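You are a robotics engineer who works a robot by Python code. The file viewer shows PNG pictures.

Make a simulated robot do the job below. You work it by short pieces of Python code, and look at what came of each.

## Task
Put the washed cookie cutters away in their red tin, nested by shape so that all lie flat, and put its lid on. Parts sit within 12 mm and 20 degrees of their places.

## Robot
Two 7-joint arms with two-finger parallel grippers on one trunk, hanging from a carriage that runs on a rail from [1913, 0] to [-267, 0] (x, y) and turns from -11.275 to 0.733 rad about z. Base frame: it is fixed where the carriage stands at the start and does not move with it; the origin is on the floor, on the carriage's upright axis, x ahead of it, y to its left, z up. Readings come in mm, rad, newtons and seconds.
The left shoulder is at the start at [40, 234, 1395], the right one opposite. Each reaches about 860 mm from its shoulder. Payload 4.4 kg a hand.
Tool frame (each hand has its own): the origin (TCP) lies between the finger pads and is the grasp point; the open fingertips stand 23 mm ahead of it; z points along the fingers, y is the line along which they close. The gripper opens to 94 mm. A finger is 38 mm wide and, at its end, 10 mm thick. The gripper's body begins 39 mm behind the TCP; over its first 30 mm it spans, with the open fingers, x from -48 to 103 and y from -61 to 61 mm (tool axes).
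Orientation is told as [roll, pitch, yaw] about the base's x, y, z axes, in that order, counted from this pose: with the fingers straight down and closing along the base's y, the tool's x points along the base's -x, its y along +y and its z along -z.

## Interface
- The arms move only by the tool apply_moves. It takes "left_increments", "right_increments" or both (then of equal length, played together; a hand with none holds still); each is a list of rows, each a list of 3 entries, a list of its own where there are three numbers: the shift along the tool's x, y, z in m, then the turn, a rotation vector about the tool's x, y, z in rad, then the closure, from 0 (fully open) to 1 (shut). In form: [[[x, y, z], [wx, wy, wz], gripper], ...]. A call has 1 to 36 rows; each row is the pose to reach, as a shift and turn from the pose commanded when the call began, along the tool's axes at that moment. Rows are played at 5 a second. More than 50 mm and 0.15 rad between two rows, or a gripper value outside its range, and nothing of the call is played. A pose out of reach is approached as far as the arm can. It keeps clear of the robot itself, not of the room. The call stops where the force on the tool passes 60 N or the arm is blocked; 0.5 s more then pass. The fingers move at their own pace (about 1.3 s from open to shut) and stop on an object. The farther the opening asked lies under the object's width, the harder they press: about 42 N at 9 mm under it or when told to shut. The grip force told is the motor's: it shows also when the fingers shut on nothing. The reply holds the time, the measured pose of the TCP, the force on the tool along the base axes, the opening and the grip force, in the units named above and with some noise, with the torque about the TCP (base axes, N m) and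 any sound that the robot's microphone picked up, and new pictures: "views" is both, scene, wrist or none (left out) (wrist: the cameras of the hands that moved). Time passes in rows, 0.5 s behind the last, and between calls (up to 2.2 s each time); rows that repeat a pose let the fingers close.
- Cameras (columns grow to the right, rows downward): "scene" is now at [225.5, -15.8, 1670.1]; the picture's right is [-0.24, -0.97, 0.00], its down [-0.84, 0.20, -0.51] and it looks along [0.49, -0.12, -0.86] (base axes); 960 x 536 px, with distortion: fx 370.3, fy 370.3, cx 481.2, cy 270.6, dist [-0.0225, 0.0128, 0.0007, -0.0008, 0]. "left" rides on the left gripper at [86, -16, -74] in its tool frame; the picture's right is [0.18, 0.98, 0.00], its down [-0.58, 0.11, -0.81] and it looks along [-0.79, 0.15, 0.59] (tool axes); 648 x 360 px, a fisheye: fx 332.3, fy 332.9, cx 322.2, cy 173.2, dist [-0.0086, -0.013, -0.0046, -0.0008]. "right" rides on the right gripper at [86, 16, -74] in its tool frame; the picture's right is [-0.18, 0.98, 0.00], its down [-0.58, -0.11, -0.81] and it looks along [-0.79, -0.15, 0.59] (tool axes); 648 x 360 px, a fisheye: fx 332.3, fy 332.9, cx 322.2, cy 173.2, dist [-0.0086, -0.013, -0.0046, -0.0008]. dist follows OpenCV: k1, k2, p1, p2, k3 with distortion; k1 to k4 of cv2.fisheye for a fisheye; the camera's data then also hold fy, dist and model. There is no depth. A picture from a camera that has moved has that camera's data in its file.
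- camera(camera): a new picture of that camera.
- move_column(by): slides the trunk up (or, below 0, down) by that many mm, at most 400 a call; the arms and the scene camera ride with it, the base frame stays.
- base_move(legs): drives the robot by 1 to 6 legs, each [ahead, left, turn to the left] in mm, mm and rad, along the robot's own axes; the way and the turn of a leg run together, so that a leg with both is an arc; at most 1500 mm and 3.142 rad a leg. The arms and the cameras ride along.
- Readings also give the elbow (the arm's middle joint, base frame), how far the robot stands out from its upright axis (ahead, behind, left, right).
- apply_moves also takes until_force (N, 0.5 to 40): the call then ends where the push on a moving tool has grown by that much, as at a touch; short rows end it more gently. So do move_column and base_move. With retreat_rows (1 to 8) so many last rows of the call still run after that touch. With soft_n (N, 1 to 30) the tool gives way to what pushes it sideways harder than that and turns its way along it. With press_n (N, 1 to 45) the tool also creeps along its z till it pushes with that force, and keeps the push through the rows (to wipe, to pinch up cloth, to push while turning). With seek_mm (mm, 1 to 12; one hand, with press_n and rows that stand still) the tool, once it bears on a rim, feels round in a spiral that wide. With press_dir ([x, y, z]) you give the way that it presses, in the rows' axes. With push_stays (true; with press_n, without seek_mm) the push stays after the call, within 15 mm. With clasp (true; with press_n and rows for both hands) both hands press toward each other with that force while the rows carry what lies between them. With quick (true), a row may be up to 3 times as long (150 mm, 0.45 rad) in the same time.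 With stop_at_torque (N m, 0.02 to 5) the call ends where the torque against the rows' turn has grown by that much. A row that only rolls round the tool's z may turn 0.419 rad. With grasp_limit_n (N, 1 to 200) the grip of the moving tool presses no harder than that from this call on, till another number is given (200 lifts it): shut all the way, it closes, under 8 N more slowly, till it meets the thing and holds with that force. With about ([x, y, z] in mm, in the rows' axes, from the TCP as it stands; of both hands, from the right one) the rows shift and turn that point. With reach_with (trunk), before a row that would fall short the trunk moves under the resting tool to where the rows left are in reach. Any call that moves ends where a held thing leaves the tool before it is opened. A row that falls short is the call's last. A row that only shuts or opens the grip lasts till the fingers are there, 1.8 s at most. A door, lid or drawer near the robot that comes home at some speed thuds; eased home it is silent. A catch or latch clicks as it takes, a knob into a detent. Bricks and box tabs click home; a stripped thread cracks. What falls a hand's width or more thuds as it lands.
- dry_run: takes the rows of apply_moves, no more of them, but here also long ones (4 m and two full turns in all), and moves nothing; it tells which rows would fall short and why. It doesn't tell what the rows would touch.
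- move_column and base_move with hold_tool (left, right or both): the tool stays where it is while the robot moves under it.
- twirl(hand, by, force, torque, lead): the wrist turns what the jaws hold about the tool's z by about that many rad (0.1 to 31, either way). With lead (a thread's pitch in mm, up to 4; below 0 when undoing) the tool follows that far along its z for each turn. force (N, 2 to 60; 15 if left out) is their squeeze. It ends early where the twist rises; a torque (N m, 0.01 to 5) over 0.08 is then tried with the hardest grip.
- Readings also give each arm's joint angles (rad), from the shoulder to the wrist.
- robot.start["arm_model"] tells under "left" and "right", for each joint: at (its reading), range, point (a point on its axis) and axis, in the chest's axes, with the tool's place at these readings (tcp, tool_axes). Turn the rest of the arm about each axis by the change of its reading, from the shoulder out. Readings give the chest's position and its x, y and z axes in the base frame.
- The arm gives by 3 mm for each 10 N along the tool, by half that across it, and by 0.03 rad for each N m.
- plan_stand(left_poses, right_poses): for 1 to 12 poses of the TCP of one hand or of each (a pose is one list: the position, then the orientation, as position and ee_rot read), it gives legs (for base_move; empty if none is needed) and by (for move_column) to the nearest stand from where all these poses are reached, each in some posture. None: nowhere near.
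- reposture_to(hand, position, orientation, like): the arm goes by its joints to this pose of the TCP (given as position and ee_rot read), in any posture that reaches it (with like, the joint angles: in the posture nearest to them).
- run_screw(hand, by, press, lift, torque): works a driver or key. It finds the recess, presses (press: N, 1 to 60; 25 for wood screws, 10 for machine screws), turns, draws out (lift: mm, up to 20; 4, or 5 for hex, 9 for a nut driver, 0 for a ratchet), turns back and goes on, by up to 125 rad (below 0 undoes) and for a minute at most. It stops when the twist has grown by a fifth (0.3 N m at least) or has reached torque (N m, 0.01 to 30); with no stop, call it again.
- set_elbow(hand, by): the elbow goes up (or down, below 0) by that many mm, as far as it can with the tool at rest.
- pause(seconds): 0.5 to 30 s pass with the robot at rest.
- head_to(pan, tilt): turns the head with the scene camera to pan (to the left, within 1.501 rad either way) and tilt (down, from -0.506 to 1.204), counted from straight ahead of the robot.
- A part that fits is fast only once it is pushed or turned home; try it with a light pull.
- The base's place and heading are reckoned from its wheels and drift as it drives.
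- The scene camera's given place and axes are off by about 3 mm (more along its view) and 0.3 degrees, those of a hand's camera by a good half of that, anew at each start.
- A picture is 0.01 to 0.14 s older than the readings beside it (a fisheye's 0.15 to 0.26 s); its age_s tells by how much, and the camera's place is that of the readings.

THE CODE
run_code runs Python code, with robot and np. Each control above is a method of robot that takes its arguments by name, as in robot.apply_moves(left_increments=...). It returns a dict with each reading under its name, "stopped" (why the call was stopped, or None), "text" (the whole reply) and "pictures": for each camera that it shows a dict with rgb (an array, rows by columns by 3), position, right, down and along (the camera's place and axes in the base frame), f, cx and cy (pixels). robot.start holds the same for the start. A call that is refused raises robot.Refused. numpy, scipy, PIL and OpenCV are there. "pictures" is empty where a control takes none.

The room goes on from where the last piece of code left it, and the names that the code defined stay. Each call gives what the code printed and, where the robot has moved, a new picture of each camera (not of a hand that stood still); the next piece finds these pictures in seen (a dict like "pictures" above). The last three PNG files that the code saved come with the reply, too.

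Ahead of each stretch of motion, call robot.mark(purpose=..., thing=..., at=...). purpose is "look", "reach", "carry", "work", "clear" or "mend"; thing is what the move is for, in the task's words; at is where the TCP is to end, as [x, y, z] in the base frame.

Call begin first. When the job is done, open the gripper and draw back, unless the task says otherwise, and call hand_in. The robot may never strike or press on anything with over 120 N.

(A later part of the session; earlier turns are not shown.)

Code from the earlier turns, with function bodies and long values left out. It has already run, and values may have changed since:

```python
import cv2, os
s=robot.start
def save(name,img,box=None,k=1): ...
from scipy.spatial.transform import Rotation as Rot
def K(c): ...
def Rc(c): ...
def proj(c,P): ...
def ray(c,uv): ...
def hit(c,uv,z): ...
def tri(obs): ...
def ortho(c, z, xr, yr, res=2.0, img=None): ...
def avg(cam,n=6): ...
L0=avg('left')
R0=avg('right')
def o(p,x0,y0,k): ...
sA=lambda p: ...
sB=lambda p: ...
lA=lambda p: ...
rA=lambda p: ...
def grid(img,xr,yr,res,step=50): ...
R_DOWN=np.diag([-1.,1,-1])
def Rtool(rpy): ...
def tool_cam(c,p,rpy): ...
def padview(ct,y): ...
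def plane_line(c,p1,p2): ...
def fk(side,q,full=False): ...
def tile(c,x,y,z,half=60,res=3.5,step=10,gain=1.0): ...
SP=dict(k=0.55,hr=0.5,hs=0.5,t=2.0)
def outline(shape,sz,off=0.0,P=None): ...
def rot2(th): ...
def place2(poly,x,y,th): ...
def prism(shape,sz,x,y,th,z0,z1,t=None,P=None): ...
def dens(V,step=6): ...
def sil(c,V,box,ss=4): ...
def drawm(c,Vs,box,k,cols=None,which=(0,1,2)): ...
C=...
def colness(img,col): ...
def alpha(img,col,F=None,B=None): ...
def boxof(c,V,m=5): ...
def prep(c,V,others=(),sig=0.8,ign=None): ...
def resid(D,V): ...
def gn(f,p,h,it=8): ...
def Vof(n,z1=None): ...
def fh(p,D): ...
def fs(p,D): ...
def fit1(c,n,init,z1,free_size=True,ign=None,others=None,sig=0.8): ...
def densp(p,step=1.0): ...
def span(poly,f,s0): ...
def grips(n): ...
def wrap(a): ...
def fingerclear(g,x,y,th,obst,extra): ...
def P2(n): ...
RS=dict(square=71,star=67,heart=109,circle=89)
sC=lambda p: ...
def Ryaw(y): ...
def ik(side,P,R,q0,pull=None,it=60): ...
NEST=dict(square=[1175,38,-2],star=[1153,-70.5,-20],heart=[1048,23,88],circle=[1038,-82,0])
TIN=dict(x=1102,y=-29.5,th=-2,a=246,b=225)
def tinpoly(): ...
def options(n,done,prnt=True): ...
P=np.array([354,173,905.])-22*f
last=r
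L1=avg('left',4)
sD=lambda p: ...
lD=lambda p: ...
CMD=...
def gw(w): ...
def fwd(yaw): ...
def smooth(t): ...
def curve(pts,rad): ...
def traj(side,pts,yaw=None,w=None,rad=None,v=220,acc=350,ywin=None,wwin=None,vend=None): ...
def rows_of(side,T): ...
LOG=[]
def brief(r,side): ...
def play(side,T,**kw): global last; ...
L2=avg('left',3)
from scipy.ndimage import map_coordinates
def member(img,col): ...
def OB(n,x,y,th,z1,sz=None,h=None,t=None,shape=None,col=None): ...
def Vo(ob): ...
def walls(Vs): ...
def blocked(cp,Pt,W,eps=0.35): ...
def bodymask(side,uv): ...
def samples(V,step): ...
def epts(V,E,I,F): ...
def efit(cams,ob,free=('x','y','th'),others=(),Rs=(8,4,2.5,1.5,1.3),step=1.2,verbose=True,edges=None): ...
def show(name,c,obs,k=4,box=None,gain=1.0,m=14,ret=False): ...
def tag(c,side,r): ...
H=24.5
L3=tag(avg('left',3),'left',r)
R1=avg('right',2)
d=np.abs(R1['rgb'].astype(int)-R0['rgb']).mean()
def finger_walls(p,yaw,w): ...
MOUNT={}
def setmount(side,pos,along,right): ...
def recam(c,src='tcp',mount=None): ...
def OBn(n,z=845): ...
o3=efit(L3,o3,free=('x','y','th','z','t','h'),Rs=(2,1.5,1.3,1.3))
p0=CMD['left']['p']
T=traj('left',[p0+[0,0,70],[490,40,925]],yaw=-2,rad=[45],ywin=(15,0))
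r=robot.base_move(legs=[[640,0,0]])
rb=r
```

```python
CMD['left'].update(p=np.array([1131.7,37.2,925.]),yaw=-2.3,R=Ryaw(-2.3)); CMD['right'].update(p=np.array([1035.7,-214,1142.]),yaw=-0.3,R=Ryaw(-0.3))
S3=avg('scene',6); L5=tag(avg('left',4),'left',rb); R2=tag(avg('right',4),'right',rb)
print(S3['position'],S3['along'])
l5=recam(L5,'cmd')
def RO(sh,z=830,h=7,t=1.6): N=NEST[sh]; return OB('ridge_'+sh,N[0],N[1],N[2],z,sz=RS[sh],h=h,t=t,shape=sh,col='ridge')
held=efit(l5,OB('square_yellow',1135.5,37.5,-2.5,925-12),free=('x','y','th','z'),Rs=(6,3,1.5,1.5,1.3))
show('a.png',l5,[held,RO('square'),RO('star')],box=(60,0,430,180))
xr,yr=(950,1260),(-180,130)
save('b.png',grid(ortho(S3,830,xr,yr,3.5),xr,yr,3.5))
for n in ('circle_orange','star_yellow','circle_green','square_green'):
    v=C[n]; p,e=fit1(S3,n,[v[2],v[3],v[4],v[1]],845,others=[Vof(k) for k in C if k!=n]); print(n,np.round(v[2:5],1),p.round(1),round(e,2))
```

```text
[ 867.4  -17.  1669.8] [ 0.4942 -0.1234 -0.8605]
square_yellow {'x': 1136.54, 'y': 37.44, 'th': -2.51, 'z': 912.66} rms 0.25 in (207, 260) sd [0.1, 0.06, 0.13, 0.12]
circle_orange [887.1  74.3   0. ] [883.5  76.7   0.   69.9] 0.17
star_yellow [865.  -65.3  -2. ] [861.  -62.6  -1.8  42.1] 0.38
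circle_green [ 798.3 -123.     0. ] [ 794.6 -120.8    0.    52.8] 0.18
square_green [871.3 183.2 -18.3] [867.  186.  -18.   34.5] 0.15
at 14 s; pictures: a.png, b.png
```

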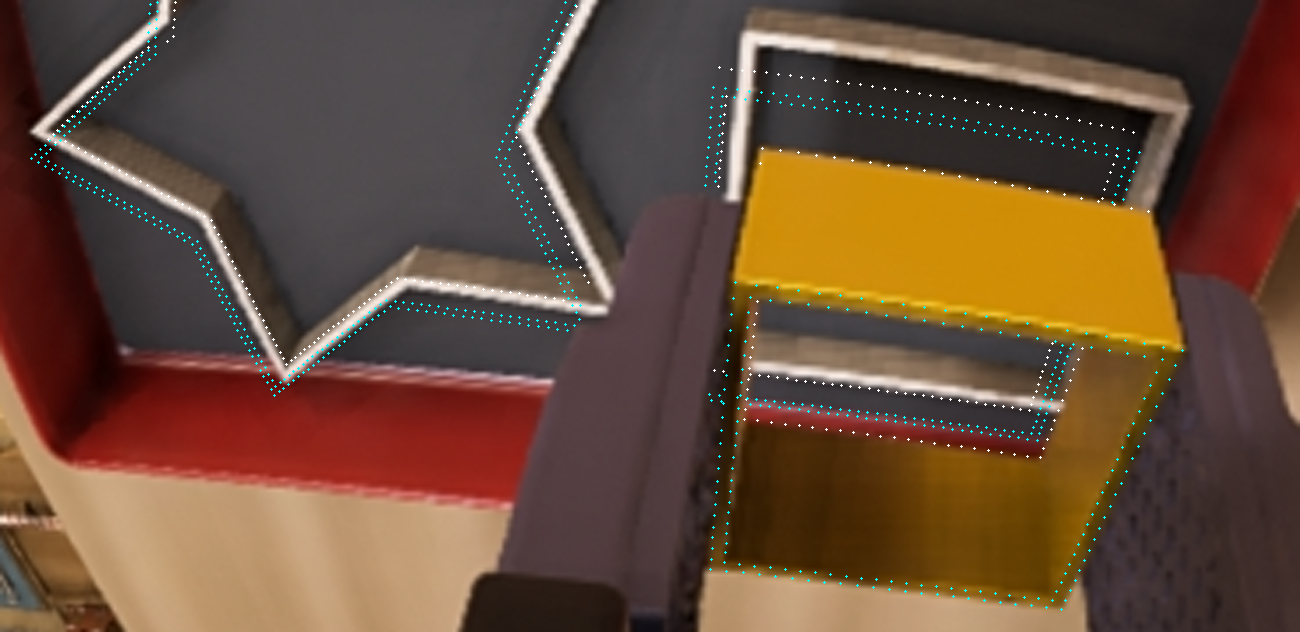

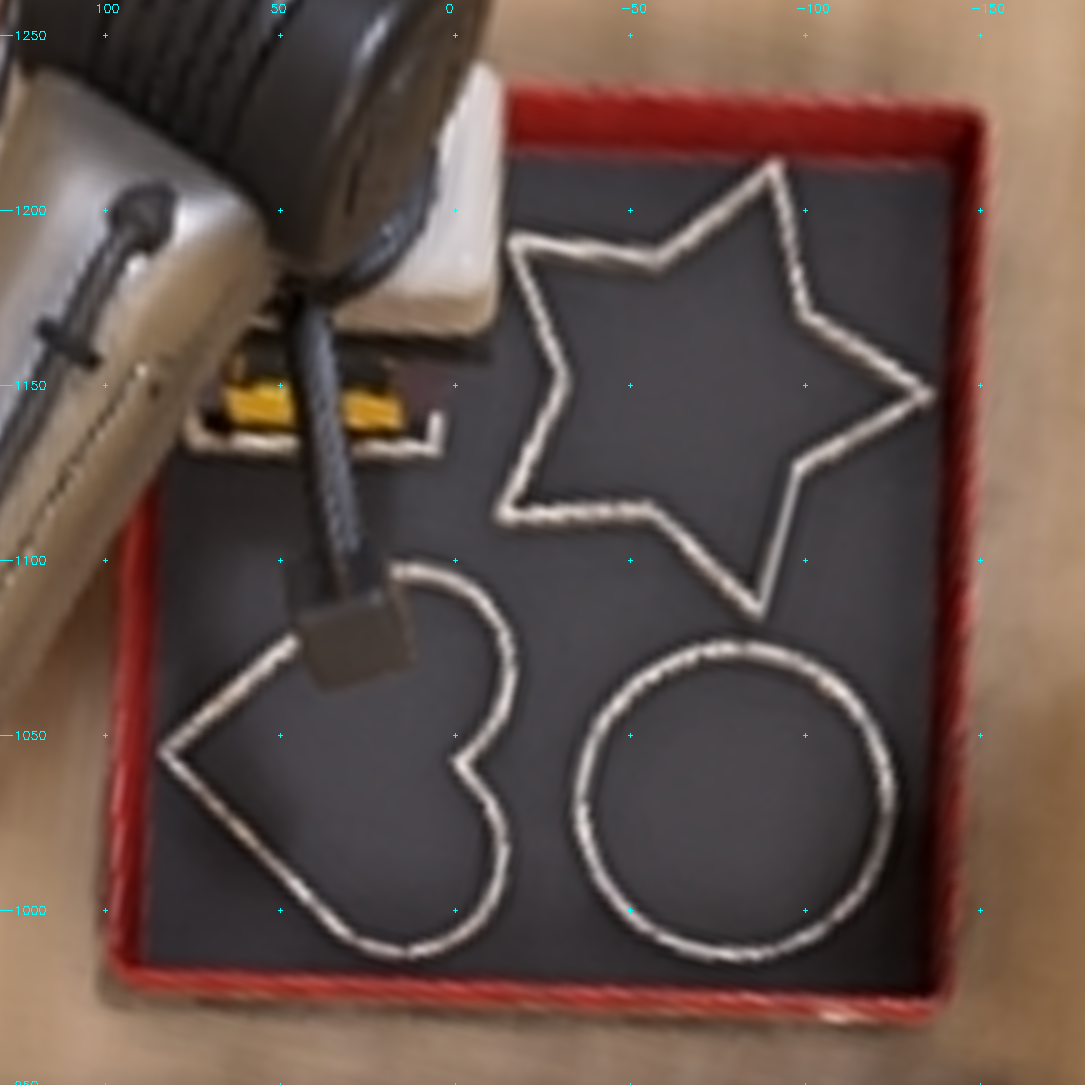

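```python
def rfit(cams,ob,free=('x','y','th'),others=(),Rs=(14,7,3,1.5,1.3),step=1.2,verbose=True,thin=False,prior=None):
    """fit by the bright top of the wall: coarse by line peak, fine by both edges"""
    if isinstance(cams,dict): cams=[cams]
    ob=dict(ob); free=[k for k in free if not(k=='th' and ob['shape']=='circle')]; I0,F0=samples(Vo(ob),step)
    for k in free:
        if k not in ob: ob[k]=SP[k]
    h=np.array([(0.002 if k in('k','r','L') else .1) for k in free])
    maps=[]
    for c in cams:
        f_=c['rgb'].astype(np.float32); g=f_.min(2) if ob['col']=='ridge' else f_.max(2)*cv2.dilate(member(c['rgb'],ob['col']),np.ones((3,3)))
        maps.append(cv2.GaussianBlur(g,(0,0),0.6))
    def pts(V,E,I,F):
        V5=np.concatenate([V,(V[:1]+V[1:2])/2]); return epts(V5,E,I,F)
    for R_ in Rs:
        V=Vo(ob); OBS=[]
        for c,A in zip(cams,maps):
            cp=c['position']; W=walls([Vo(o_) for o_ in list(others)+c.get('oth',[])])
            if 'fw' in c: W=np.vstack([W,c['fw']])
            line=R_>2 or thin or c['model']=='radial'
            E,I,F=(np.full(len(I0),4),I0,F0) if line else (np.r_[I0*0,I0*0+1],np.r_[I0,I0],np.r_[F0,F0])
            pt,tg=pts(V,E,I,F); nr=np.c_[tg[:,1],-tg[:,0],np.zeros(len(tg))]; nr*=(np.where(E==1,-1,1)/np.linalg.norm(nr,axis=1))[:,None]
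            uv=proj(c,pt); tv=proj(c,pt+tg*1e-3)-uv; nv=np.c_[tv[:,1],-tv[:,0]]; nv/=np.linalg.norm(nv,axis=1)[:,None]
            nv*=np.sign(((proj(c,pt+nr*.1)-uv)*nv).sum(1))[:,None]
            hgt,wid=A.shape; ok=(uv[:,0]>3)&(uv[:,0]<wid-4)&(uv[:,1]>3)&(uv[:,1]<hgt-4)&~blocked(cp,pt+nr*1,W)&~blocked(cp,pt-nr*1,W)
            if 'side' in c: ok&=~bodymask(c['side'],uv)
            if not ok.any(): continue
            E,I,F,uv,nv=E[ok],I[ok],F[ok],uv[ok],nv[ok]; Rr=R_ if c['model']!='radial' else min(R_,3)
            mg=3 if line else .5; ts=np.arange(-Rr-mg,Rr+mg+.01,.25); g=uv[:,None]+ts[None,:,None]*nv[:,None]
            pr=map_coordinates(A,[g[...,1],g[...,0]],order=3,mode='nearest'); k_=int(mg*4)
            G=pr[:,k_:-k_]-(pr[:,2*k_:]+pr[:,:-2*k_])/2 if line else pr[:,:-4]-pr[:,4:]; thr=12 if line else 7
            tm=ts[k_:-k_]; j=G.argmax(1); gm=G.max(1); good=(j>0)&(j<len(tm)-1)&(gm>thr); j=np.clip(j,1,len(tm)-2); a_=np.arange(len(j))
            dd=.5*(G[a_,j-1]-G[a_,j+1])/np.minimum(G[a_,j-1]-2*G[a_,j]+G[a_,j+1],-1e-9); off=tm[j]+.25*np.clip(dd,-1,1)
            OBS.append((c,E[good],I[good],F[good],(uv+off[:,None]*nv)[good],nv[good],np.minimum(gm[good]/(4*thr),1),len(good)))
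        def f(q):
            o2=dict(ob); o2.update(zip(free,q)); V=Vo(o2)
            return np.concatenate([((proj(c,pts(V,E,I,F)[0])-m)*nv).sum(1) for c,E,I,F,m,nv,w,_ in OBS])
        w0=np.concatenate([o_[6] for o_ in OBS]); q=np.array([ob[k] for k in free],float)
        for it in range(7):
            r_=f(q); J=np.array([(f(q+e)-r_) for e in np.diag(h)]).T; w=w0/(1+(r_/max(.35,R_/2/(1+it/2)))**2)
            Hs=(J*w[:,None]).T@J+1e-4*np.eye(len(q)); q=q+np.linalg.solve(Hs,-(J*w[:,None]).T@r_)*h
        ob.update(zip(free,q.tolist()))
    r_=f(q); ob['rms']=float(np.sqrt((w*r_**2).sum()/w.sum())); ob['sd']=dict(zip(free,(np.sqrt(np.diag(np.linalg.inv(Hs)))*h*.6).round(2).tolist()))
    ob['nin']=(int((np.abs(r_)<.7).sum()),sum(o_[7] for o_ in OBS))
    if verbose: print(ob['n'],{k:round(ob[k],3 if k in 'krL' else 2) for k in free},'rms',round(ob['rms'],2),'in',ob['nin'],'sd',list(ob['sd'].values()))
    return ob
NEST=dict(square=[1167,41,-2],star=[1147,-68,-19],heart=[1042,25,88],circle=[1031,-80,0])
RG={}
for sh in ('star','heart','circle'):
    ob=rfit(S3,RO(sh),free=('x','y','th','sz')); RG[sh]=rfit(S3,ob,free=('x','y','th','sz')+dict(star=('k',),heart=('r','L'),circle=())[sh],Rs=(2,1.5,1.5))
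for z in (826,830):
    sq=rfit(l5,RO('square',z=z),free=('x','y','th'),others=[held]); sq=rfit(l5,sq,free=('x','y','th','sz','t'),others=[held],Rs=(2,1.5,1.3))
    st=rfit(l5,RO('star',z=z),free=('x','y','th'),others=[held]); st=rfit(l5,st,free=('x','y','th','sz','t','k'),others=[held],Rs=(2,1.5,1.3))
r2=recam(R2,'cmd'); st2=rfit(r2,st,free=('x','y','th','sz'),thin=True)
show('a.png',l5,[held,sq,st],box=(60,0,430,180)); show('b.png',S3,list(RG.values()),k=9)
```

```text
ridge_star {'x': 1149.99, 'y': -68.62, 'th': -20.21, 'sz': 67.8} rms 0.12 in (342, 350) sd [0.12, 0.12, 0.13, 0.16]
ridge_star {'x': 1149.99, 'y': -68.62, 'th': -20.2, 'sz': 68.36, 'k': 0.562} rms 0.11 in (349, 360) sd [0.11, 0.11, 0.13, 0.37, 0.01]
ridge_heart {'x': 1042.93, 'y': 25.0, 'th': 87.73, 'sz': 109.62} rms 0.19 in (251, 270) sd [0.14, 0.13, 0.27, 0.24]
ridge_heart {'x': 1043.0, 'y': 24.91, 'th': 87.88, 'sz': 110.65, 'r': 0.266, 'L': 0.538} rms 0.1 in (244, 270) sd [0.13, 0.23, 0.25, 0.32, 0.0, 0.01]
ridge_circle {'x': 1031.12, 'y': -79.8, 'sz': 89.24} rms 0.07 in (240, 240) sd [0.12, 0.12, 0.17]
ridge_circle {'x': 1031.12, 'y': -79.8, 'sz': 89.24} rms 0.07 in (240, 240) sd [0.12, 0.12, 0.17]
ridge_square {'x': 1166.83, 'y': 41.63, 'th': -2.08} rms 0.28 in (128, 361) sd [0.05, 0.06, 0.12]
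ridge_square {'x': 1166.37, 'y': 42.07, 'th': -2.02, 'sz': 71.63, 't': 2.45} rms 0.16 in (208, 344) sd [0.07, 0.06, 0.1, 0.15, 0.06]
ridge_star {'x': 1151.14, 'y': -68.17, 'th': -20.61} rms 0.35 in (183, 455) sd [0.07, 0.06, 0.08]
ridge_star {'x': 1149.17, 'y': -68.09, 'th': -20.17, 'sz': 71.31, 't': 2.46, 'k': 0.561} rms 0.12 in (435, 435) sd [0.04, 0.04, 0.04, 0.13, 0.05, 0.0]
ridge_square {'x': 1164.92, 'y': 42.78, 'th': -2.26} rms 0.29 in (159, 364) sd [0.05, 0.08, 0.13]
ridge_square {'x': 1165.04, 'y': 43.01, 'th': -2.09, 'sz': 72.87, 't': 2.44} rms 0.18 in (319, 327) sd [0.04, 0.06, 0.09, 0.08, 0.05]
ridge_star {'x': 1147.14, 'y': -65.87, 'th': -20.15} rms 0.37 in (210, 443) sd [0.06, 0.05, 0.07]
ridge_star {'x': 1146.77, 'y': -65.96, 'th': -20.17, 'sz': 69.66, 't': 2.41, 'k': 0.561} rms 0.12 in (435, 435) sd [0.04, 0.04, 0.04, 0.13, 0.05, 0.0]
ridge_star {'x': 1149.3, 'y': -65.83, 'th': -20.06, 'sz': 69.72} rms 0.11 in (205, 206) sd [0.12, 0.11, 0.12, 0.15]
at 14 s; pictures: a.png, b.png
```

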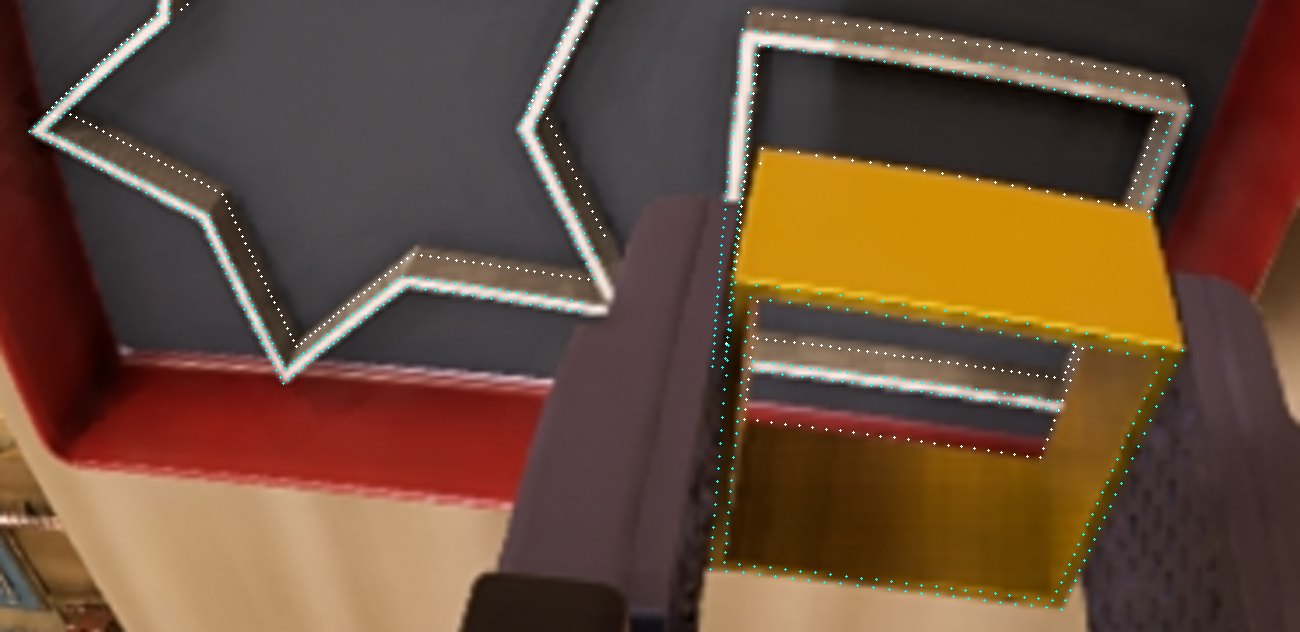

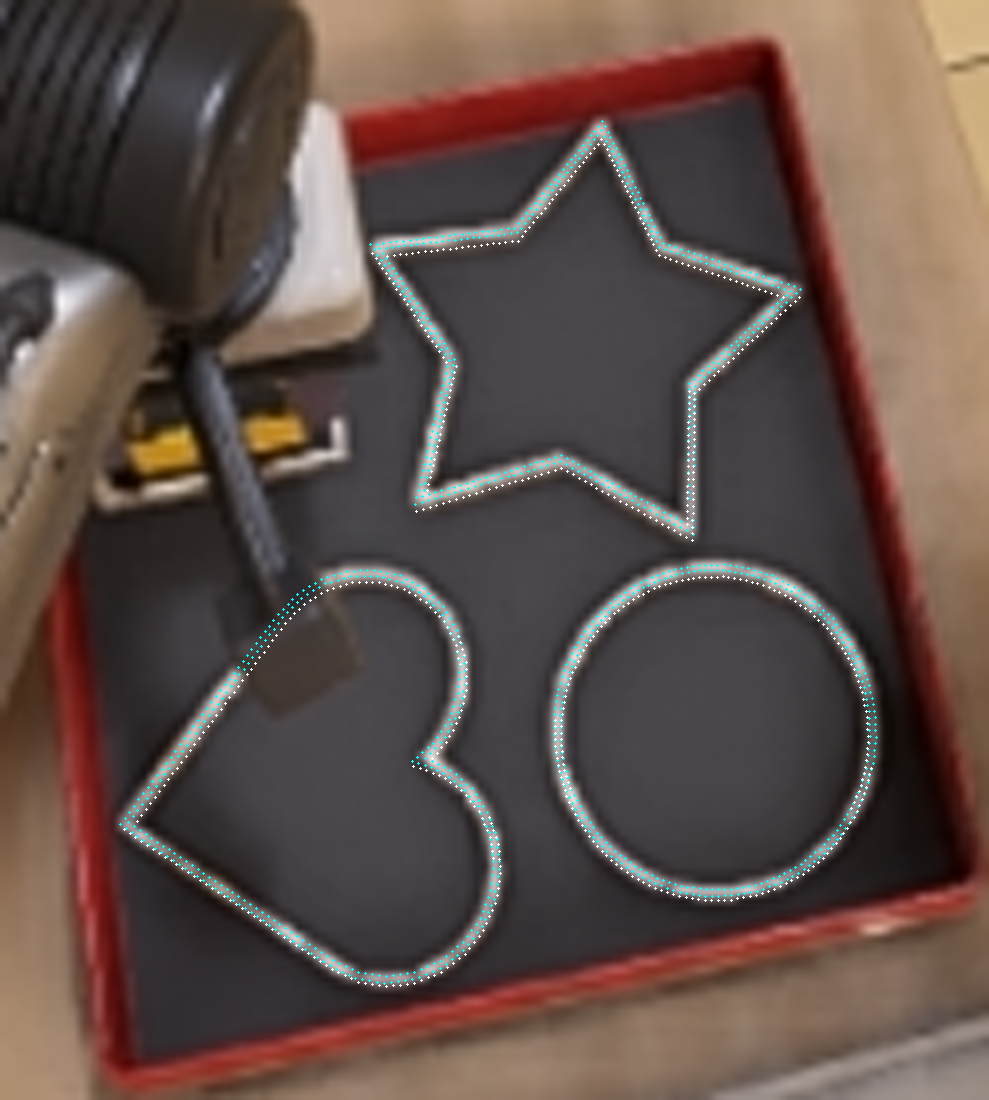

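```python
SP['k']=0.562
def rel(side,ob,cmd=None):
    c=cmd or CMD[side]; d=rot2(np.radians(-c['yaw']))@(np.array([ob['x'],ob['y']])-c['p'][:2]); return dict(d=d,th=ob['th']-c['yaw'],dz=ob['z']-c['p'][2],ob=ob)
def heldob(side,h,cmd=None):
    c=cmd or CMD[side]; xy=c['p'][:2]+rot2(np.radians(c['yaw']))@h['d']; return dict(h['ob'],x=xy[0],y=xy[1],th=h['th']+c['yaw'],z=h['dz']+c['p'][2])
def tcp_for(h,x,y,th,ztop):
    yaw=th-h['th']; xy=np.array([x,y])-rot2(np.radians(yaw))@h['d']; return np.array([xy[0],xy[1],ztop-h['dz']]),yaw
HD=rel('left',held); print({k:v for k,v in HD.items() if k!='ob'})
RG['square']=sq
Pp,yaw=tcp_for(HD,1165,43,-2.1,823+H+16)
T=traj('left',[Pp-4*fwd(yaw)+[0,0,10],Pp-4*fwd(yaw)],yaw=yaw,rad=[10],v=120)
r=play('left',T)
L6=tag(avg('left',4),'left',r); l6=recam(L6,'cmd')
h6=efit(l6,heldob('left',HD),free=('x','y','th','z'),Rs=(3,1.5,1.5,1.3)); print(rel('left',h6)['d'])
for z in (828,830,832):
  for c,hh in ((l5,held),(l6,h6)):
    sq6=rfit(c,dict(sq,z=z),free=('x','y','th','sz'),others=[hh],Rs=(7,3,3,1.5,1.3)); st6=rfit(c,dict(st,z=z),free=('x','y','th','sz'),others=[hh],Rs=(7,3,3,1.5,1.3))
show('a.png',l6,[h6,sq6,st6],box=(20,0,500,220))
```

```text
{'d': array([4.82435613, 0.4318943 ]), 'th': -0.2070115674408135, 'dz': np.float64(-12.338615900107357)}
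t=15.5 left p=[1155.9, 41.7, 876.3] rot=[0.0, -0.001, -0.032] F=[-0.1, 0.0, 0.3] w=43.6 gf=12.6 el=[870.8, 201.2, 1074.4] q=[0.46, -0.04, -0.56, 1.15, 0.2, -1.57, 0.5] chest=[641.6, 0.5, 1393.4] stop=None
   >> left joints allow a turn about the tool's z of: [4.014, -1.222]
   cmd [1156.2   42.9  875.8] -1.9 rows 5
square_yellow {'x': 1160.44, 'y': 42.89, 'th': -2.02, 'z': 864.28} rms 0.21 in (218, 260) sd [0.1, 0.05, 0.12, 0.11]
[4.27539152 0.17355378]
ridge_square {'x': 1166.46, 'y': 43.23, 'th': -2.09, 'sz': 73.7} rms 0.18 in (330, 336) sd [0.04, 0.06, 0.09, 0.06]
ridge_star {'x': 1147.97, 'y': -67.03, 'th': -20.17, 'sz': 70.46} rms 0.12 in (459, 459) sd [0.04, 0.04, 0.04, 0.05]
ridge_square {'x': 1165.59, 'y': 42.28, 'th': -2.05, 'sz': 73.69} rms 0.2 in (198, 207) sd [0.05, 0.05, 0.08, 0.09]
ridge_star {'x': 1147.0, 'y': -67.89, 'th': -20.26, 'sz': 70.38} rms 0.14 in (486, 486) sd [0.03, 0.03, 0.04, 0.04]
ridge_square {'x': 1165.04, 'y': 43.01, 'th': -2.09, 'sz': 72.86} rms 0.18 in (330, 336) sd [0.04, 0.06, 0.09, 0.06]
ridge_star {'x': 1146.77, 'y': -65.96, 'th': -20.17, 'sz': 69.66} rms 0.12 in (459, 459) sd [0.04, 0.04, 0.04, 0.05]
ridge_square {'x': 1164.0, 'y': 42.07, 'th': -2.05, 'sz': 72.48} rms 0.21 in (193, 206) sd [0.05, 0.05, 0.08, 0.09]
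ridge_star {'x': 1145.73, 'y': -66.3, 'th': -20.26, 'sz': 69.27} rms 0.14 in (486, 486) sd [0.03, 0.03, 0.04, 0.04]
ridge_square {'x': 1163.62, 'y': 42.78, 'th': -2.09, 'sz': 72.03} rms 0.18 in (330, 336) sd [0.04, 0.06, 0.09, 0.06]
ridge_star {'x': 1145.56, 'y': -64.9, 'th': -20.17, 'sz': 68.87} rms 0.12 in (460, 460) sd [0.04, 0.04, 0.04, 0.05]
ridge_square {'x': 1162.4, 'y': 41.87, 'th': -2.04, 'sz': 71.26} rms 0.22 in (182, 206) sd [0.05, 0.05, 0.08, 0.08]
ridge_star {'x': 1144.47, 'y': -64.71, 'th': -20.27, 'sz': 68.15} rms 0.15 in (486, 486) sd [0.03, 0.03, 0.04, 0.04]
at 15 s; pictures: scene, left, a.png
```

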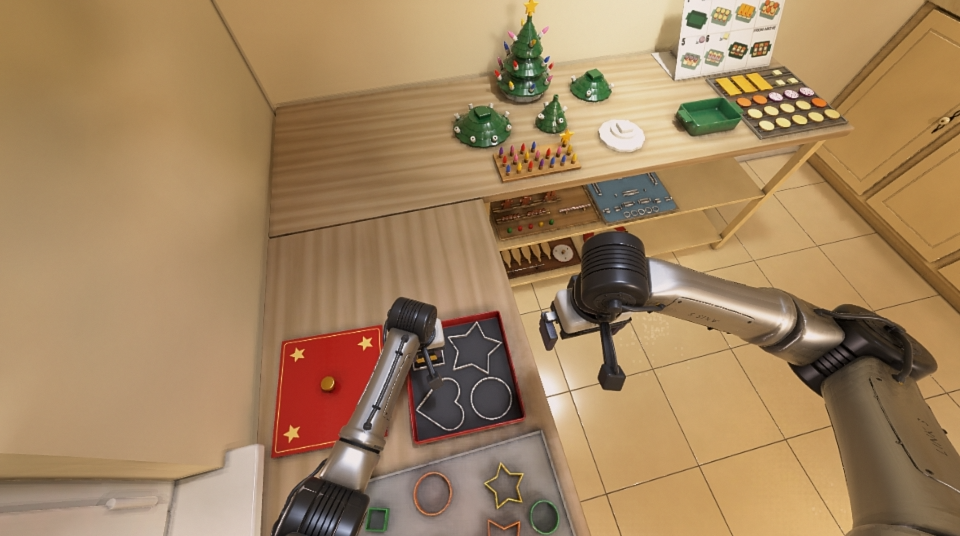

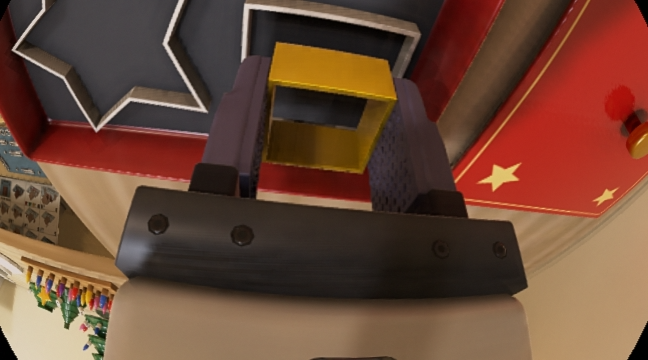

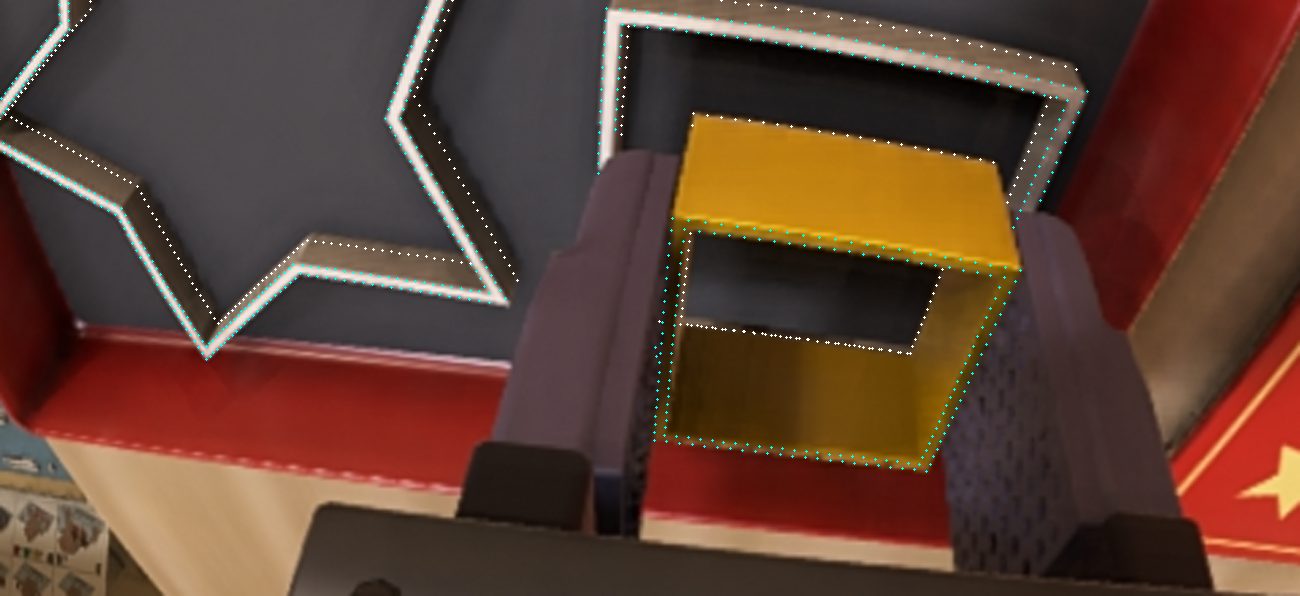

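```python
HD=rel('left',efit(l6,dict(h6,z=875.8-11.9),Rs=(3,1.5,1.3)))
sq6=rfit(l6,dict(sq,z=830,sz=72.6),others=[h6],Rs=(7,3,3,1.5,1.3))
Pp,yaw=tcp_for(HD,sq6['x'],sq6['y'],sq6['th'],823+H); print(Pp,yaw)
def lower_rows(side,Pp,yaw,zfast,zend,slow=1.2,first=2):
    c=CMD[side]; T=[]; z0=c['p'][2]; n=max(first,int(np.ceil((z0-zfast)/4.5)))
    for i in range(1,n+1):
        u=min(1,i/first); T.append((np.r_[c['p'][:2]+(Pp[:2]-c['p'][:2])*u,z0+(zfast-z0)*i/n],c['yaw']+(yaw-c['yaw'])*u,c['g']))
    z=zfast
    while z>zend+1e-6: z-=slow; T.append((np.r_[Pp[:2],z],yaw,c['g']))
    return T
r=play('left',lower_rows('left',Pp,yaw,Pp[2]+4,Pp[2]-5),until_force=2.5)
print(CMD['left']['p'],CMD['left']['yaw'])
L7=tag(avg('left',4),'left',r); L7['cmd'].update(p=np.r_[Pp[:2],r['left_position'][2]],yaw=yaw); l7=recam(L7,'cmd')
h7=efit(l7,heldob('left',HD,L7['cmd']),free=('x','y','th','z'),Rs=(4,3,1.5,1.5,1.3))
zr=h7['z']-H+7.5
sq7=rfit(l7,dict(sq6,z=zr),free=('x','y','th','sz'),others=[h7],Rs=(7,3,3,1.5,1.3)); st7=rfit(l7,dict(st,z=zr),free=('x','y','th','sz'),others=[h7],Rs=(7,3,3,1.5,1.3))
st7b=efit(l7,st7,free=('h',),others=[h7],Rs=(4,3,1.5,1.3))
show('a.png',l7,[h7,sq7,st7],box=(20,0,500,220))
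```

```text
square_yellow {'x': 1160.75, 'y': 43.03, 'th': -2.08} rms 0.24 in (223, 260) sd [0.03, 0.04, 0.12]
ridge_square {'x': 1164.06, 'y': 42.05, 'th': -2.05} rms 0.22 in (196, 206) sd [0.03, 0.06, 0.08]
[1159.46885672   41.87856946  859.4386159 ] -1.861049294212998
t=17.9 left p=[1161.0, 40.5, 857.1] rot=[0.0, -0.001, -0.032] F=[0.0, 0.4, -0.9] w=43.6 gf=12.0 el=[878.4, 195.7, 1075.9] q=[0.48, -0.06, -0.56, 1.06, 0.2, -1.5, 0.49] chest=[641.7, 0.4, 1393.3] stop=stopped in row 10 (left hand): the force on the tool changed by as much as was asked; the commanded pose now lies on the row's line, as far along as the tool got
   >> left joints allow a turn about the tool's z of: [4.014, -1.222]
   >> stopped in row 10 (left hand): the force on the tool changed by as much as was asked; the commanded pose now lies on the row's line, as far along as the tool got
   cmd [1159.5   41.9  853.8] -1.9 rows 11
[1161.    40.5  857.1] -1.8334649444186453
square_yellow {'x': 1164.1, 'y': 42.24, 'th': -2.12, 'z': 845.31} rms 0.25 in (188, 226) sd [0.11, 0.05, 0.14, 0.13]
ridge_square {'x': 1164.42, 'y': 42.8, 'th': -2.06, 'sz': 73.84} rms 0.21 in (176, 196) sd [0.05, 0.05, 0.07, 0.08]
ridge_star {'x': 1145.71, 'y': -67.5, 'th': -20.24, 'sz': 70.36} rms 0.17 in (456, 457) sd [0.03, 0.03, 0.04, 0.05]
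ridge_star {'h': 9.26} rms 0.15 in (349, 461) sd [0.07]
at 18 s; pictures: scene, left, a.png
```

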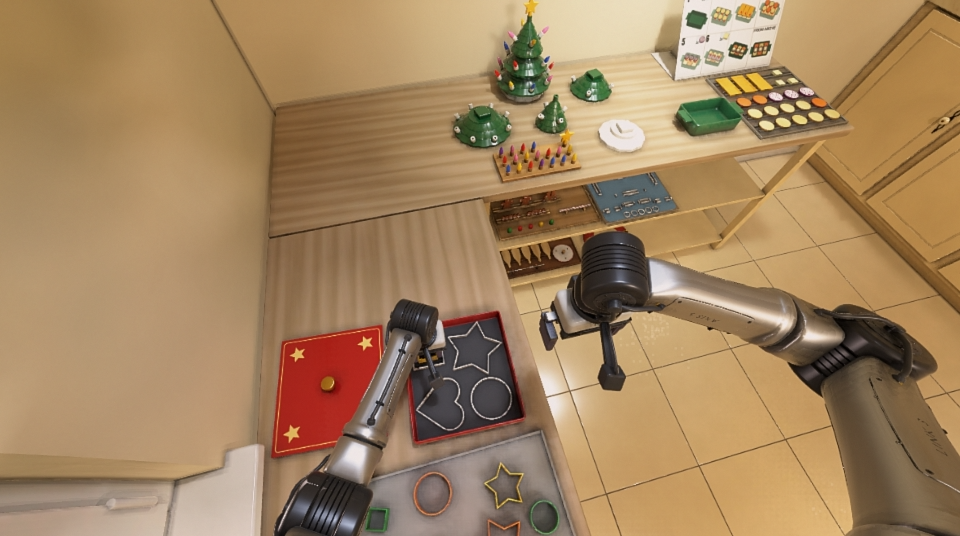

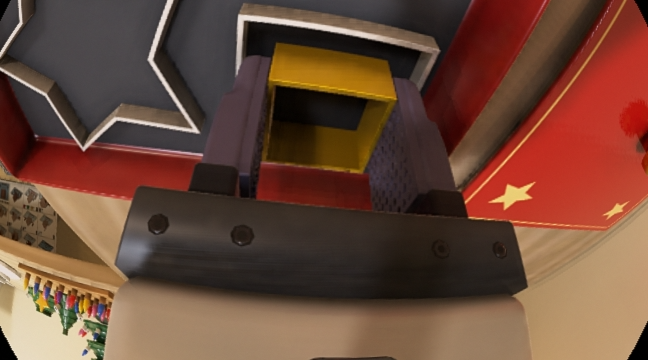

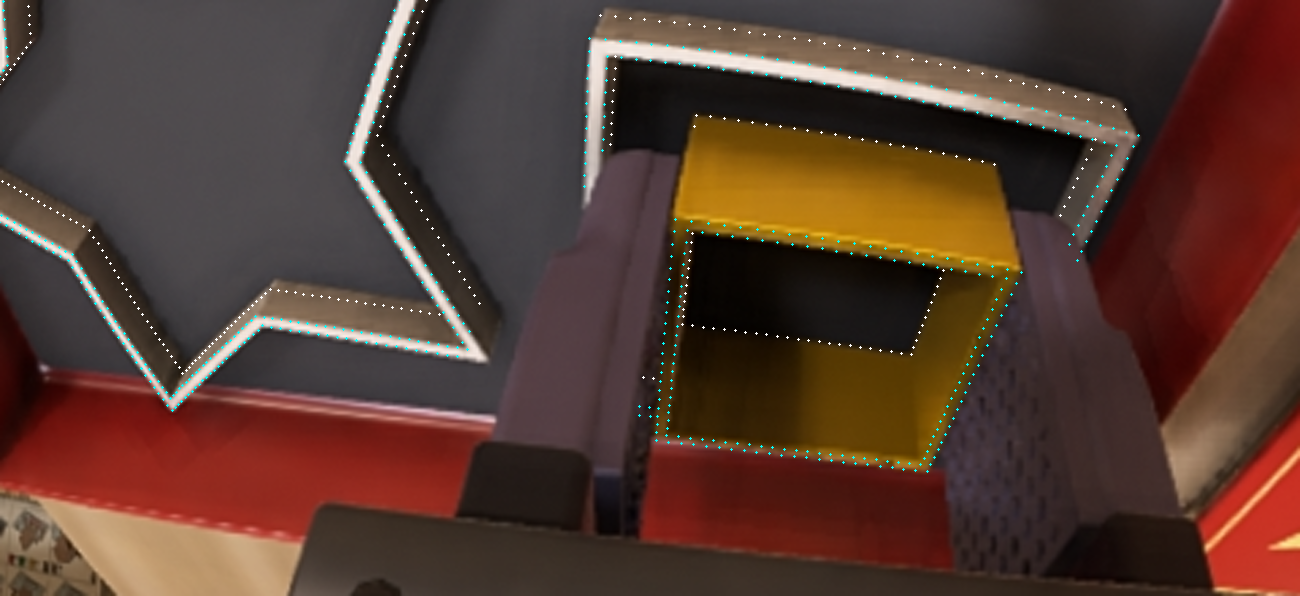

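```python
CMD['left'].update(p=np.r_[Pp[:2],857.1],yaw=yaw,R=Ryaw(yaw))
def play(side,T,**kw):
    global last
    c=CMD[side]; p0=c['p'].copy(); y0=c['yaw']
    r=robot.apply_moves(**{side+'_increments':rows_of(side,T)},**kw); last=r
    p,y,g=T[-1]
    if r['stopped']:
        X=np.array([np.r_[p0,y0]]+[np.r_[t[0],t[1]] for t in T]); u=np.linspace(0,len(X)-1,40*len(X)); X=np.array([np.interp(u,np.arange(len(X)),X[:,k]) for k in range(4)]).T
        j=(np.linalg.norm((X[:,:3]-r[side+'_position'])*[.3,.3,1],axis=1)).argmin(); p,y=X[j,:3],float(X[j,3])
    c.update(p=np.array(p,float),R=Ryaw(y),yaw=y,g=g)
    brief(r,side); print('   cmd',np.round(p,1),round(y,1),'rows',len(T)); LOG.append((side,T,{k:v for k,v in r.items() if k!='pictures'}))
    return r
def brief(r,side):
    print(f"t={r['time']} {side} p={r[side+'_position']} rot={r[side+'_ee_rot']} F={r[side+'_contact_force']} w={r[side+'_gripper_width']} gf={r[side+'_grasp_force']} el={r[side+'_elbow']} q={np.round(r[side+'_joint angles'],2).tolist()} chz={r['chest position'][2]}")
    known=set(s.keys())
    for ln in r['text'].split('\n'):
        if ln.split(':')[0] not in known and 'joints allow' not in ln: print('   >>',ln)
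def predict(side,T,r=None):
    r=r or last; q=np.array(r[side+'_joint angles']); ch=np.array(r['chest position']); E=[]; worst=0
    for p,y,g in T:
        q,e,el=ik(side,p-ch,Ryaw(y),q,it=15); E.append(el+ch); worst=max(worst,e)
    return q,np.array(E),worst
q,E,e=predict('left',LOG[2][1],LOG[1][2]); print(q.round(2),E[-1].round(),LOG[2][2]['left_joint angles'],LOG[2][2]['left_elbow'])
q,E,e=predict('left',LOG[3][1],rb); print(q.round(2),E[-1].round(),LOG[3][2]['left_joint angles'],LOG[3][2]['left_elbow'])
# map in the left hand's frame
for n,v in C.items():
    if n!='square_yellow':
        u=(v[2]-500)/370; v[2]+=-6-1.5*u; v[3]+=3.5+1.2*u
ZT=845; ZF=820.6; RH=9.2
for k in ('heart','circle','star'): RG[k].update(x=RG[k]['x']-4.3,y=RG[k]['y']+2.3,z=ZF+RH,h=RH,sz=RG[k]['sz']+dict(heart=.8,circle=.8,star=1.3)[k],t=2.4)
RG['square']=dict(sq7,x=1163.6,y=42.4,z=ZF+RH,h=RH,sz=72.7)
for k in RG: NEST[k]=[RG[k]['x'],RG[k]['y'],RG[k]['th']]
TIN.update(x=1096,y=-25,th=-2.1)
DONE=['square_yellow']; PL={'square_yellow':dict(h7,z=ZF+H)}
def reach_T(side,n,opt,back=16,up=34,rise=50,extra=12):
    cost,g,sy,y1,y2,c1,c2=opt; v=C[n]; xy=np.array(v[2:4])+rot2(np.radians(v[4]))@g['tcp']
    pre=np.r_[xy,ZT+11+up]-back*fwd(y1); p0=CMD[side]['p']; zt=max(p0[2]+rise,905)
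    d=pre-p0; d[2]=0; L=np.linalg.norm(d); mid=pre-d/L*min(90,L/3); mid[2]=zt
    return traj(side,[np.r_[p0[:2],zt],mid,pre],yaw=y1,w=min(94.2,g['w']+extra),rad=[(min(30,zt-p0[2]-16),40),60],ywin=(30,0),wwin=(45,0))
opt=options('square_green',DONE)[0]
T=reach_T('left','square_green',opt); q,E,e=predict('left',T); print(len(T),q.round(2),E.round()[::3],e)
```

```text
[ 0.41 -0.01 -0.57  1.39  0.21 -1.74  0.54] [ 213.  211. 1063.] [0.408, -0.019, -0.571, 1.388, 0.204, -1.74, 0.539] [212.0, 214.0, 1065.2]
[ 0.46 -0.04 -0.56  1.14  0.21 -1.56  0.5 ] [ 872.  201. 1071.] [0.456, -0.04, -0.559, 1.154, 0.204, -1.566, 0.499] [870.8, 201.2, 1074.4]
square_green s w35 pick -18 (38) place -2 (12) | s w35 pick 72 (44) place -2 (12) | s w35 pick 72 (44) place 88 (26) | s w35 pick -18 (38) place -92 (22)
14 [-0.33  0.52 -0.57  2.18  0.23 -1.61  0.42] [[ 876.  197. 1074.]
 [ 851.  220. 1058.]
 [ 759.  286. 1029.]
 [ 659.  365. 1042.]
 [ 604.  405. 1068.]] 9.187565936499646e-06
at 18 s; pictures: none, as the robot has not moved
```

```python
ch=np.array(last['chest position'])
def line(a,b,ya,yb,n=12): return [(np.array(a)+(np.array(b)-a)*t,ya+(yb-ya)*t,0) for t in np.linspace(0,1,n)]
pre=np.r_[C['square_green'][2:4],ZT+45]-18*fwd(-18.2)
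up=np.array([1150,48,905.]); qu,E,e=predict('left',line(CMD['left']['p'],up,-2,-2))
for ey in (240,270,300):
    q1,e,el=ik('left',pre-ch,Ryaw(-18.2),[-0.4,0.1,-0.2,2.1,0.1,-1.7,0],(ey,1)); print('ey',ey,q1.round(2),e)
    Z=[fk('left',qu+(q1-qu)*t)[0]+ch for t in np.linspace(0,1,8)]; print('  joint path',np.round(Z).tolist())
    st_={'left_joint angles':q1,'chest position':ch}; cur=pre; cy=-18
    for nm,tg,ty in (('sq',[1160,42,890],-2),('yh',[650,165,895],17),('heart',[1040,27,890],131),('oh',[755,180,895],-71),('heart',[1040,27,890],-49),('lid',[1120,262,900],-3)):
        q,E,e=predict('left',line(cur,tg,cy,ty),st_); print('  ',nm,q.round(2),'max elbow y',E[:,1].max().round(),E[-1].round(),'err',round(e,1)); st_['left_joint angles']=q; cur=np.array(tg); cy=ty
for n in ('heart_yellow','heart_orange','circle_purple'): options(n,DONE+['square_green']+(['heart_yellow'] if n!='heart_yellow' else []))
options('heart_orange',DONE+['square_green']); options('heart_yellow',DONE+['square_green','heart_orange']);
```

```text
ey 240 [-0.52  0.03 -0.15  2.18 -0.05 -1.66 -0.18] 5.4239162799737945e-09
  joint path [[1150.0, 48.0, 905.0], [1109.0, 55.0, 887.0], [1067.0, 68.0, 875.0], [1024.0, 86.0, 867.0], [981.0, 109.0, 864.0], [936.0, 135.0, 866.0], [891.0, 163.0, 875.0], [847.0, 193.0, 890.0]]
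   sq [ 0.38 -0.3  -0.12  1.17 -0.23 -1.6   0.18] max elbow y 240.0 [ 843.  120. 1074.] err 0.0
   yh [-1.12 -0.1  -0.18  2.3  -0.22 -1.19  0.36] max elbow y 191.0 [ 360.  191. 1205.] err 0.0
   heart [ 0.02 -0.4  -0.15  1.59 -0.4  -1.66  2.42] max elbow y 191.0 [ 718.   84. 1051.] err 1.7
   oh [-0.13  0.81 -1.16  2.29  0.16 -1.49  0.04] max elbow y 486.0 [ 657.  486. 1115.] err 0.1
   heart [ 0.37  0.19 -0.94  1.59  0.41 -1.66  0.07] max elbow y 486.0 [ 833.  280. 1052.] err 0.0
   lid [ 0.32  0.44 -0.49  1.53  0.53 -1.62  0.37] max elbow y 380.0 [ 815.  380. 1074.] err 0.0
ey 270 [-0.5   0.11 -0.21  2.18 -0.   -1.67 -0.08] 3.1866508380693873e-06
  joint path [[1150.0, 48.0, 905.0], [1109.0, 60.0, 886.0], [1066.0, 75.0, 872.0], [1023.0, 95.0, 864.0], [978.0, 117.0, 861.0], [934.0, 142.0, 864.0], [890.0, 167.0, 874.0], [847.0, 193.0, 890.0]]
   sq [ 0.39 -0.26 -0.19  1.17 -0.16 -1.61  0.23] max elbow y 270.0 [ 847.  134. 1071.] err 0.0
   yh [-1.1  -0.01 -0.23  2.3  -0.23 -1.22  0.48] max elbow y 225.0 [ 361.  225. 1198.] err 0.0
   heart [ 0.02 -0.4  -0.15  1.59 -0.4  -1.66  2.42] max elbow y 225.0 [ 718.   84. 1051.] err 1.7
   oh [-0.13  0.81 -1.16  2.29  0.16 -1.49  0.04] max elbow y 486.0 [ 657.  486. 1115.] err 0.1
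   heart [ 0.37  0.19 -0.94  1.59  0.41 -1.66  0.07] max elbow y 486.0 [ 833.  280. 1052.] err 0.0
   lid [ 0.32  0.44 -0.49  1.53  0.53 -1.62  0.37] max elbow y 380.0 [ 815.  380. 1074.] err 0.0
ey 300 [-0.48  0.2  -0.27  2.18  0.04 -1.67  0.02] 5.9190030297197886e-06
  joint path [[1150.0, 48.0, 905.0], [1109.0, 64.0, 885.0], [1066.0, 82.0, 870.0], [1022.0, 103.0, 862.0], [977.0, 125.0, 859.0], [933.0, 148.0, 863.0], [889.0, 171.0, 873.0], [847.0, 193.0, 890.0]]
   sq [ 0.4  -0.21 -0.26  1.17 -0.09 -1.61  0.28] max elbow y 300.0 [ 851.  147. 1069.] err 0.0
   yh [-1.08  0.09 -0.3   2.3  -0.23 -1.24  0.59] max elbow y 259.0 [ 367.  259. 1190.] err 0.0
   heart [ 0.02 -0.4  -0.15  1.59 -0.4  -1.66  2.42] max elbow y 259.0 [ 718.   84. 1051.] err 1.7
   oh [-0.13  0.81 -1.16  2.29  0.16 -1.49  0.04] max elbow y 486.0 [ 657.  486. 1115.] err 0.1
   heart [ 0.37  0.19 -0.94  1.59  0.41 -1.66  0.07] max elbow y 486.0 [ 833.  280. 1052.] err 0.0
   lid [ 0.32  0.44 -0.49  1.53  0.53 -1.62  0.37] max elbow y 380.0 [ 815.  380. 1074.] err 0.0
heart_yellow sl w51 pick -69 (5) place 45 (22) | sl w51 pick 17 (19) place 131 (17) | sl w51 pick -163 (19) place -49 (17) | sl w51 pick 111 (5) place -135 (22)
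heart_orange tc w69 pick -24 (15) place -2 (9) | sl w66 pick 23 (8) place 45 (16) | sl w66 pick -71 (48) place -49 (9) | sl w66 pick 109 (48) place 131 (9)
circle_purple c w35 pick 0 (6) place 0 (26) | c w35 pick 15 (13) place 0 (26) | c w35 pick 0 (6) place 15 (22) | c w35 pick 0 (6) place -15 (24)
heart_orange tc w69 pick -24 (15) place -2 (9) | sl w66 pick 23 (8) place 45 (16) | sl w66 pick -71 (4) place -49 (9) | sl w66 pick 109 (4) place 131 (9)
heart_yellow tc w53 pick -116 (17) place -2 (18) | sl w51 pick -69 (16) place 45 (22) | sl w51 pick 17 (19) place 131 (17) | sl w51 pick -163 (19) place -49 (17)
at 18 s; pictures: none, as the robot has not moved
```

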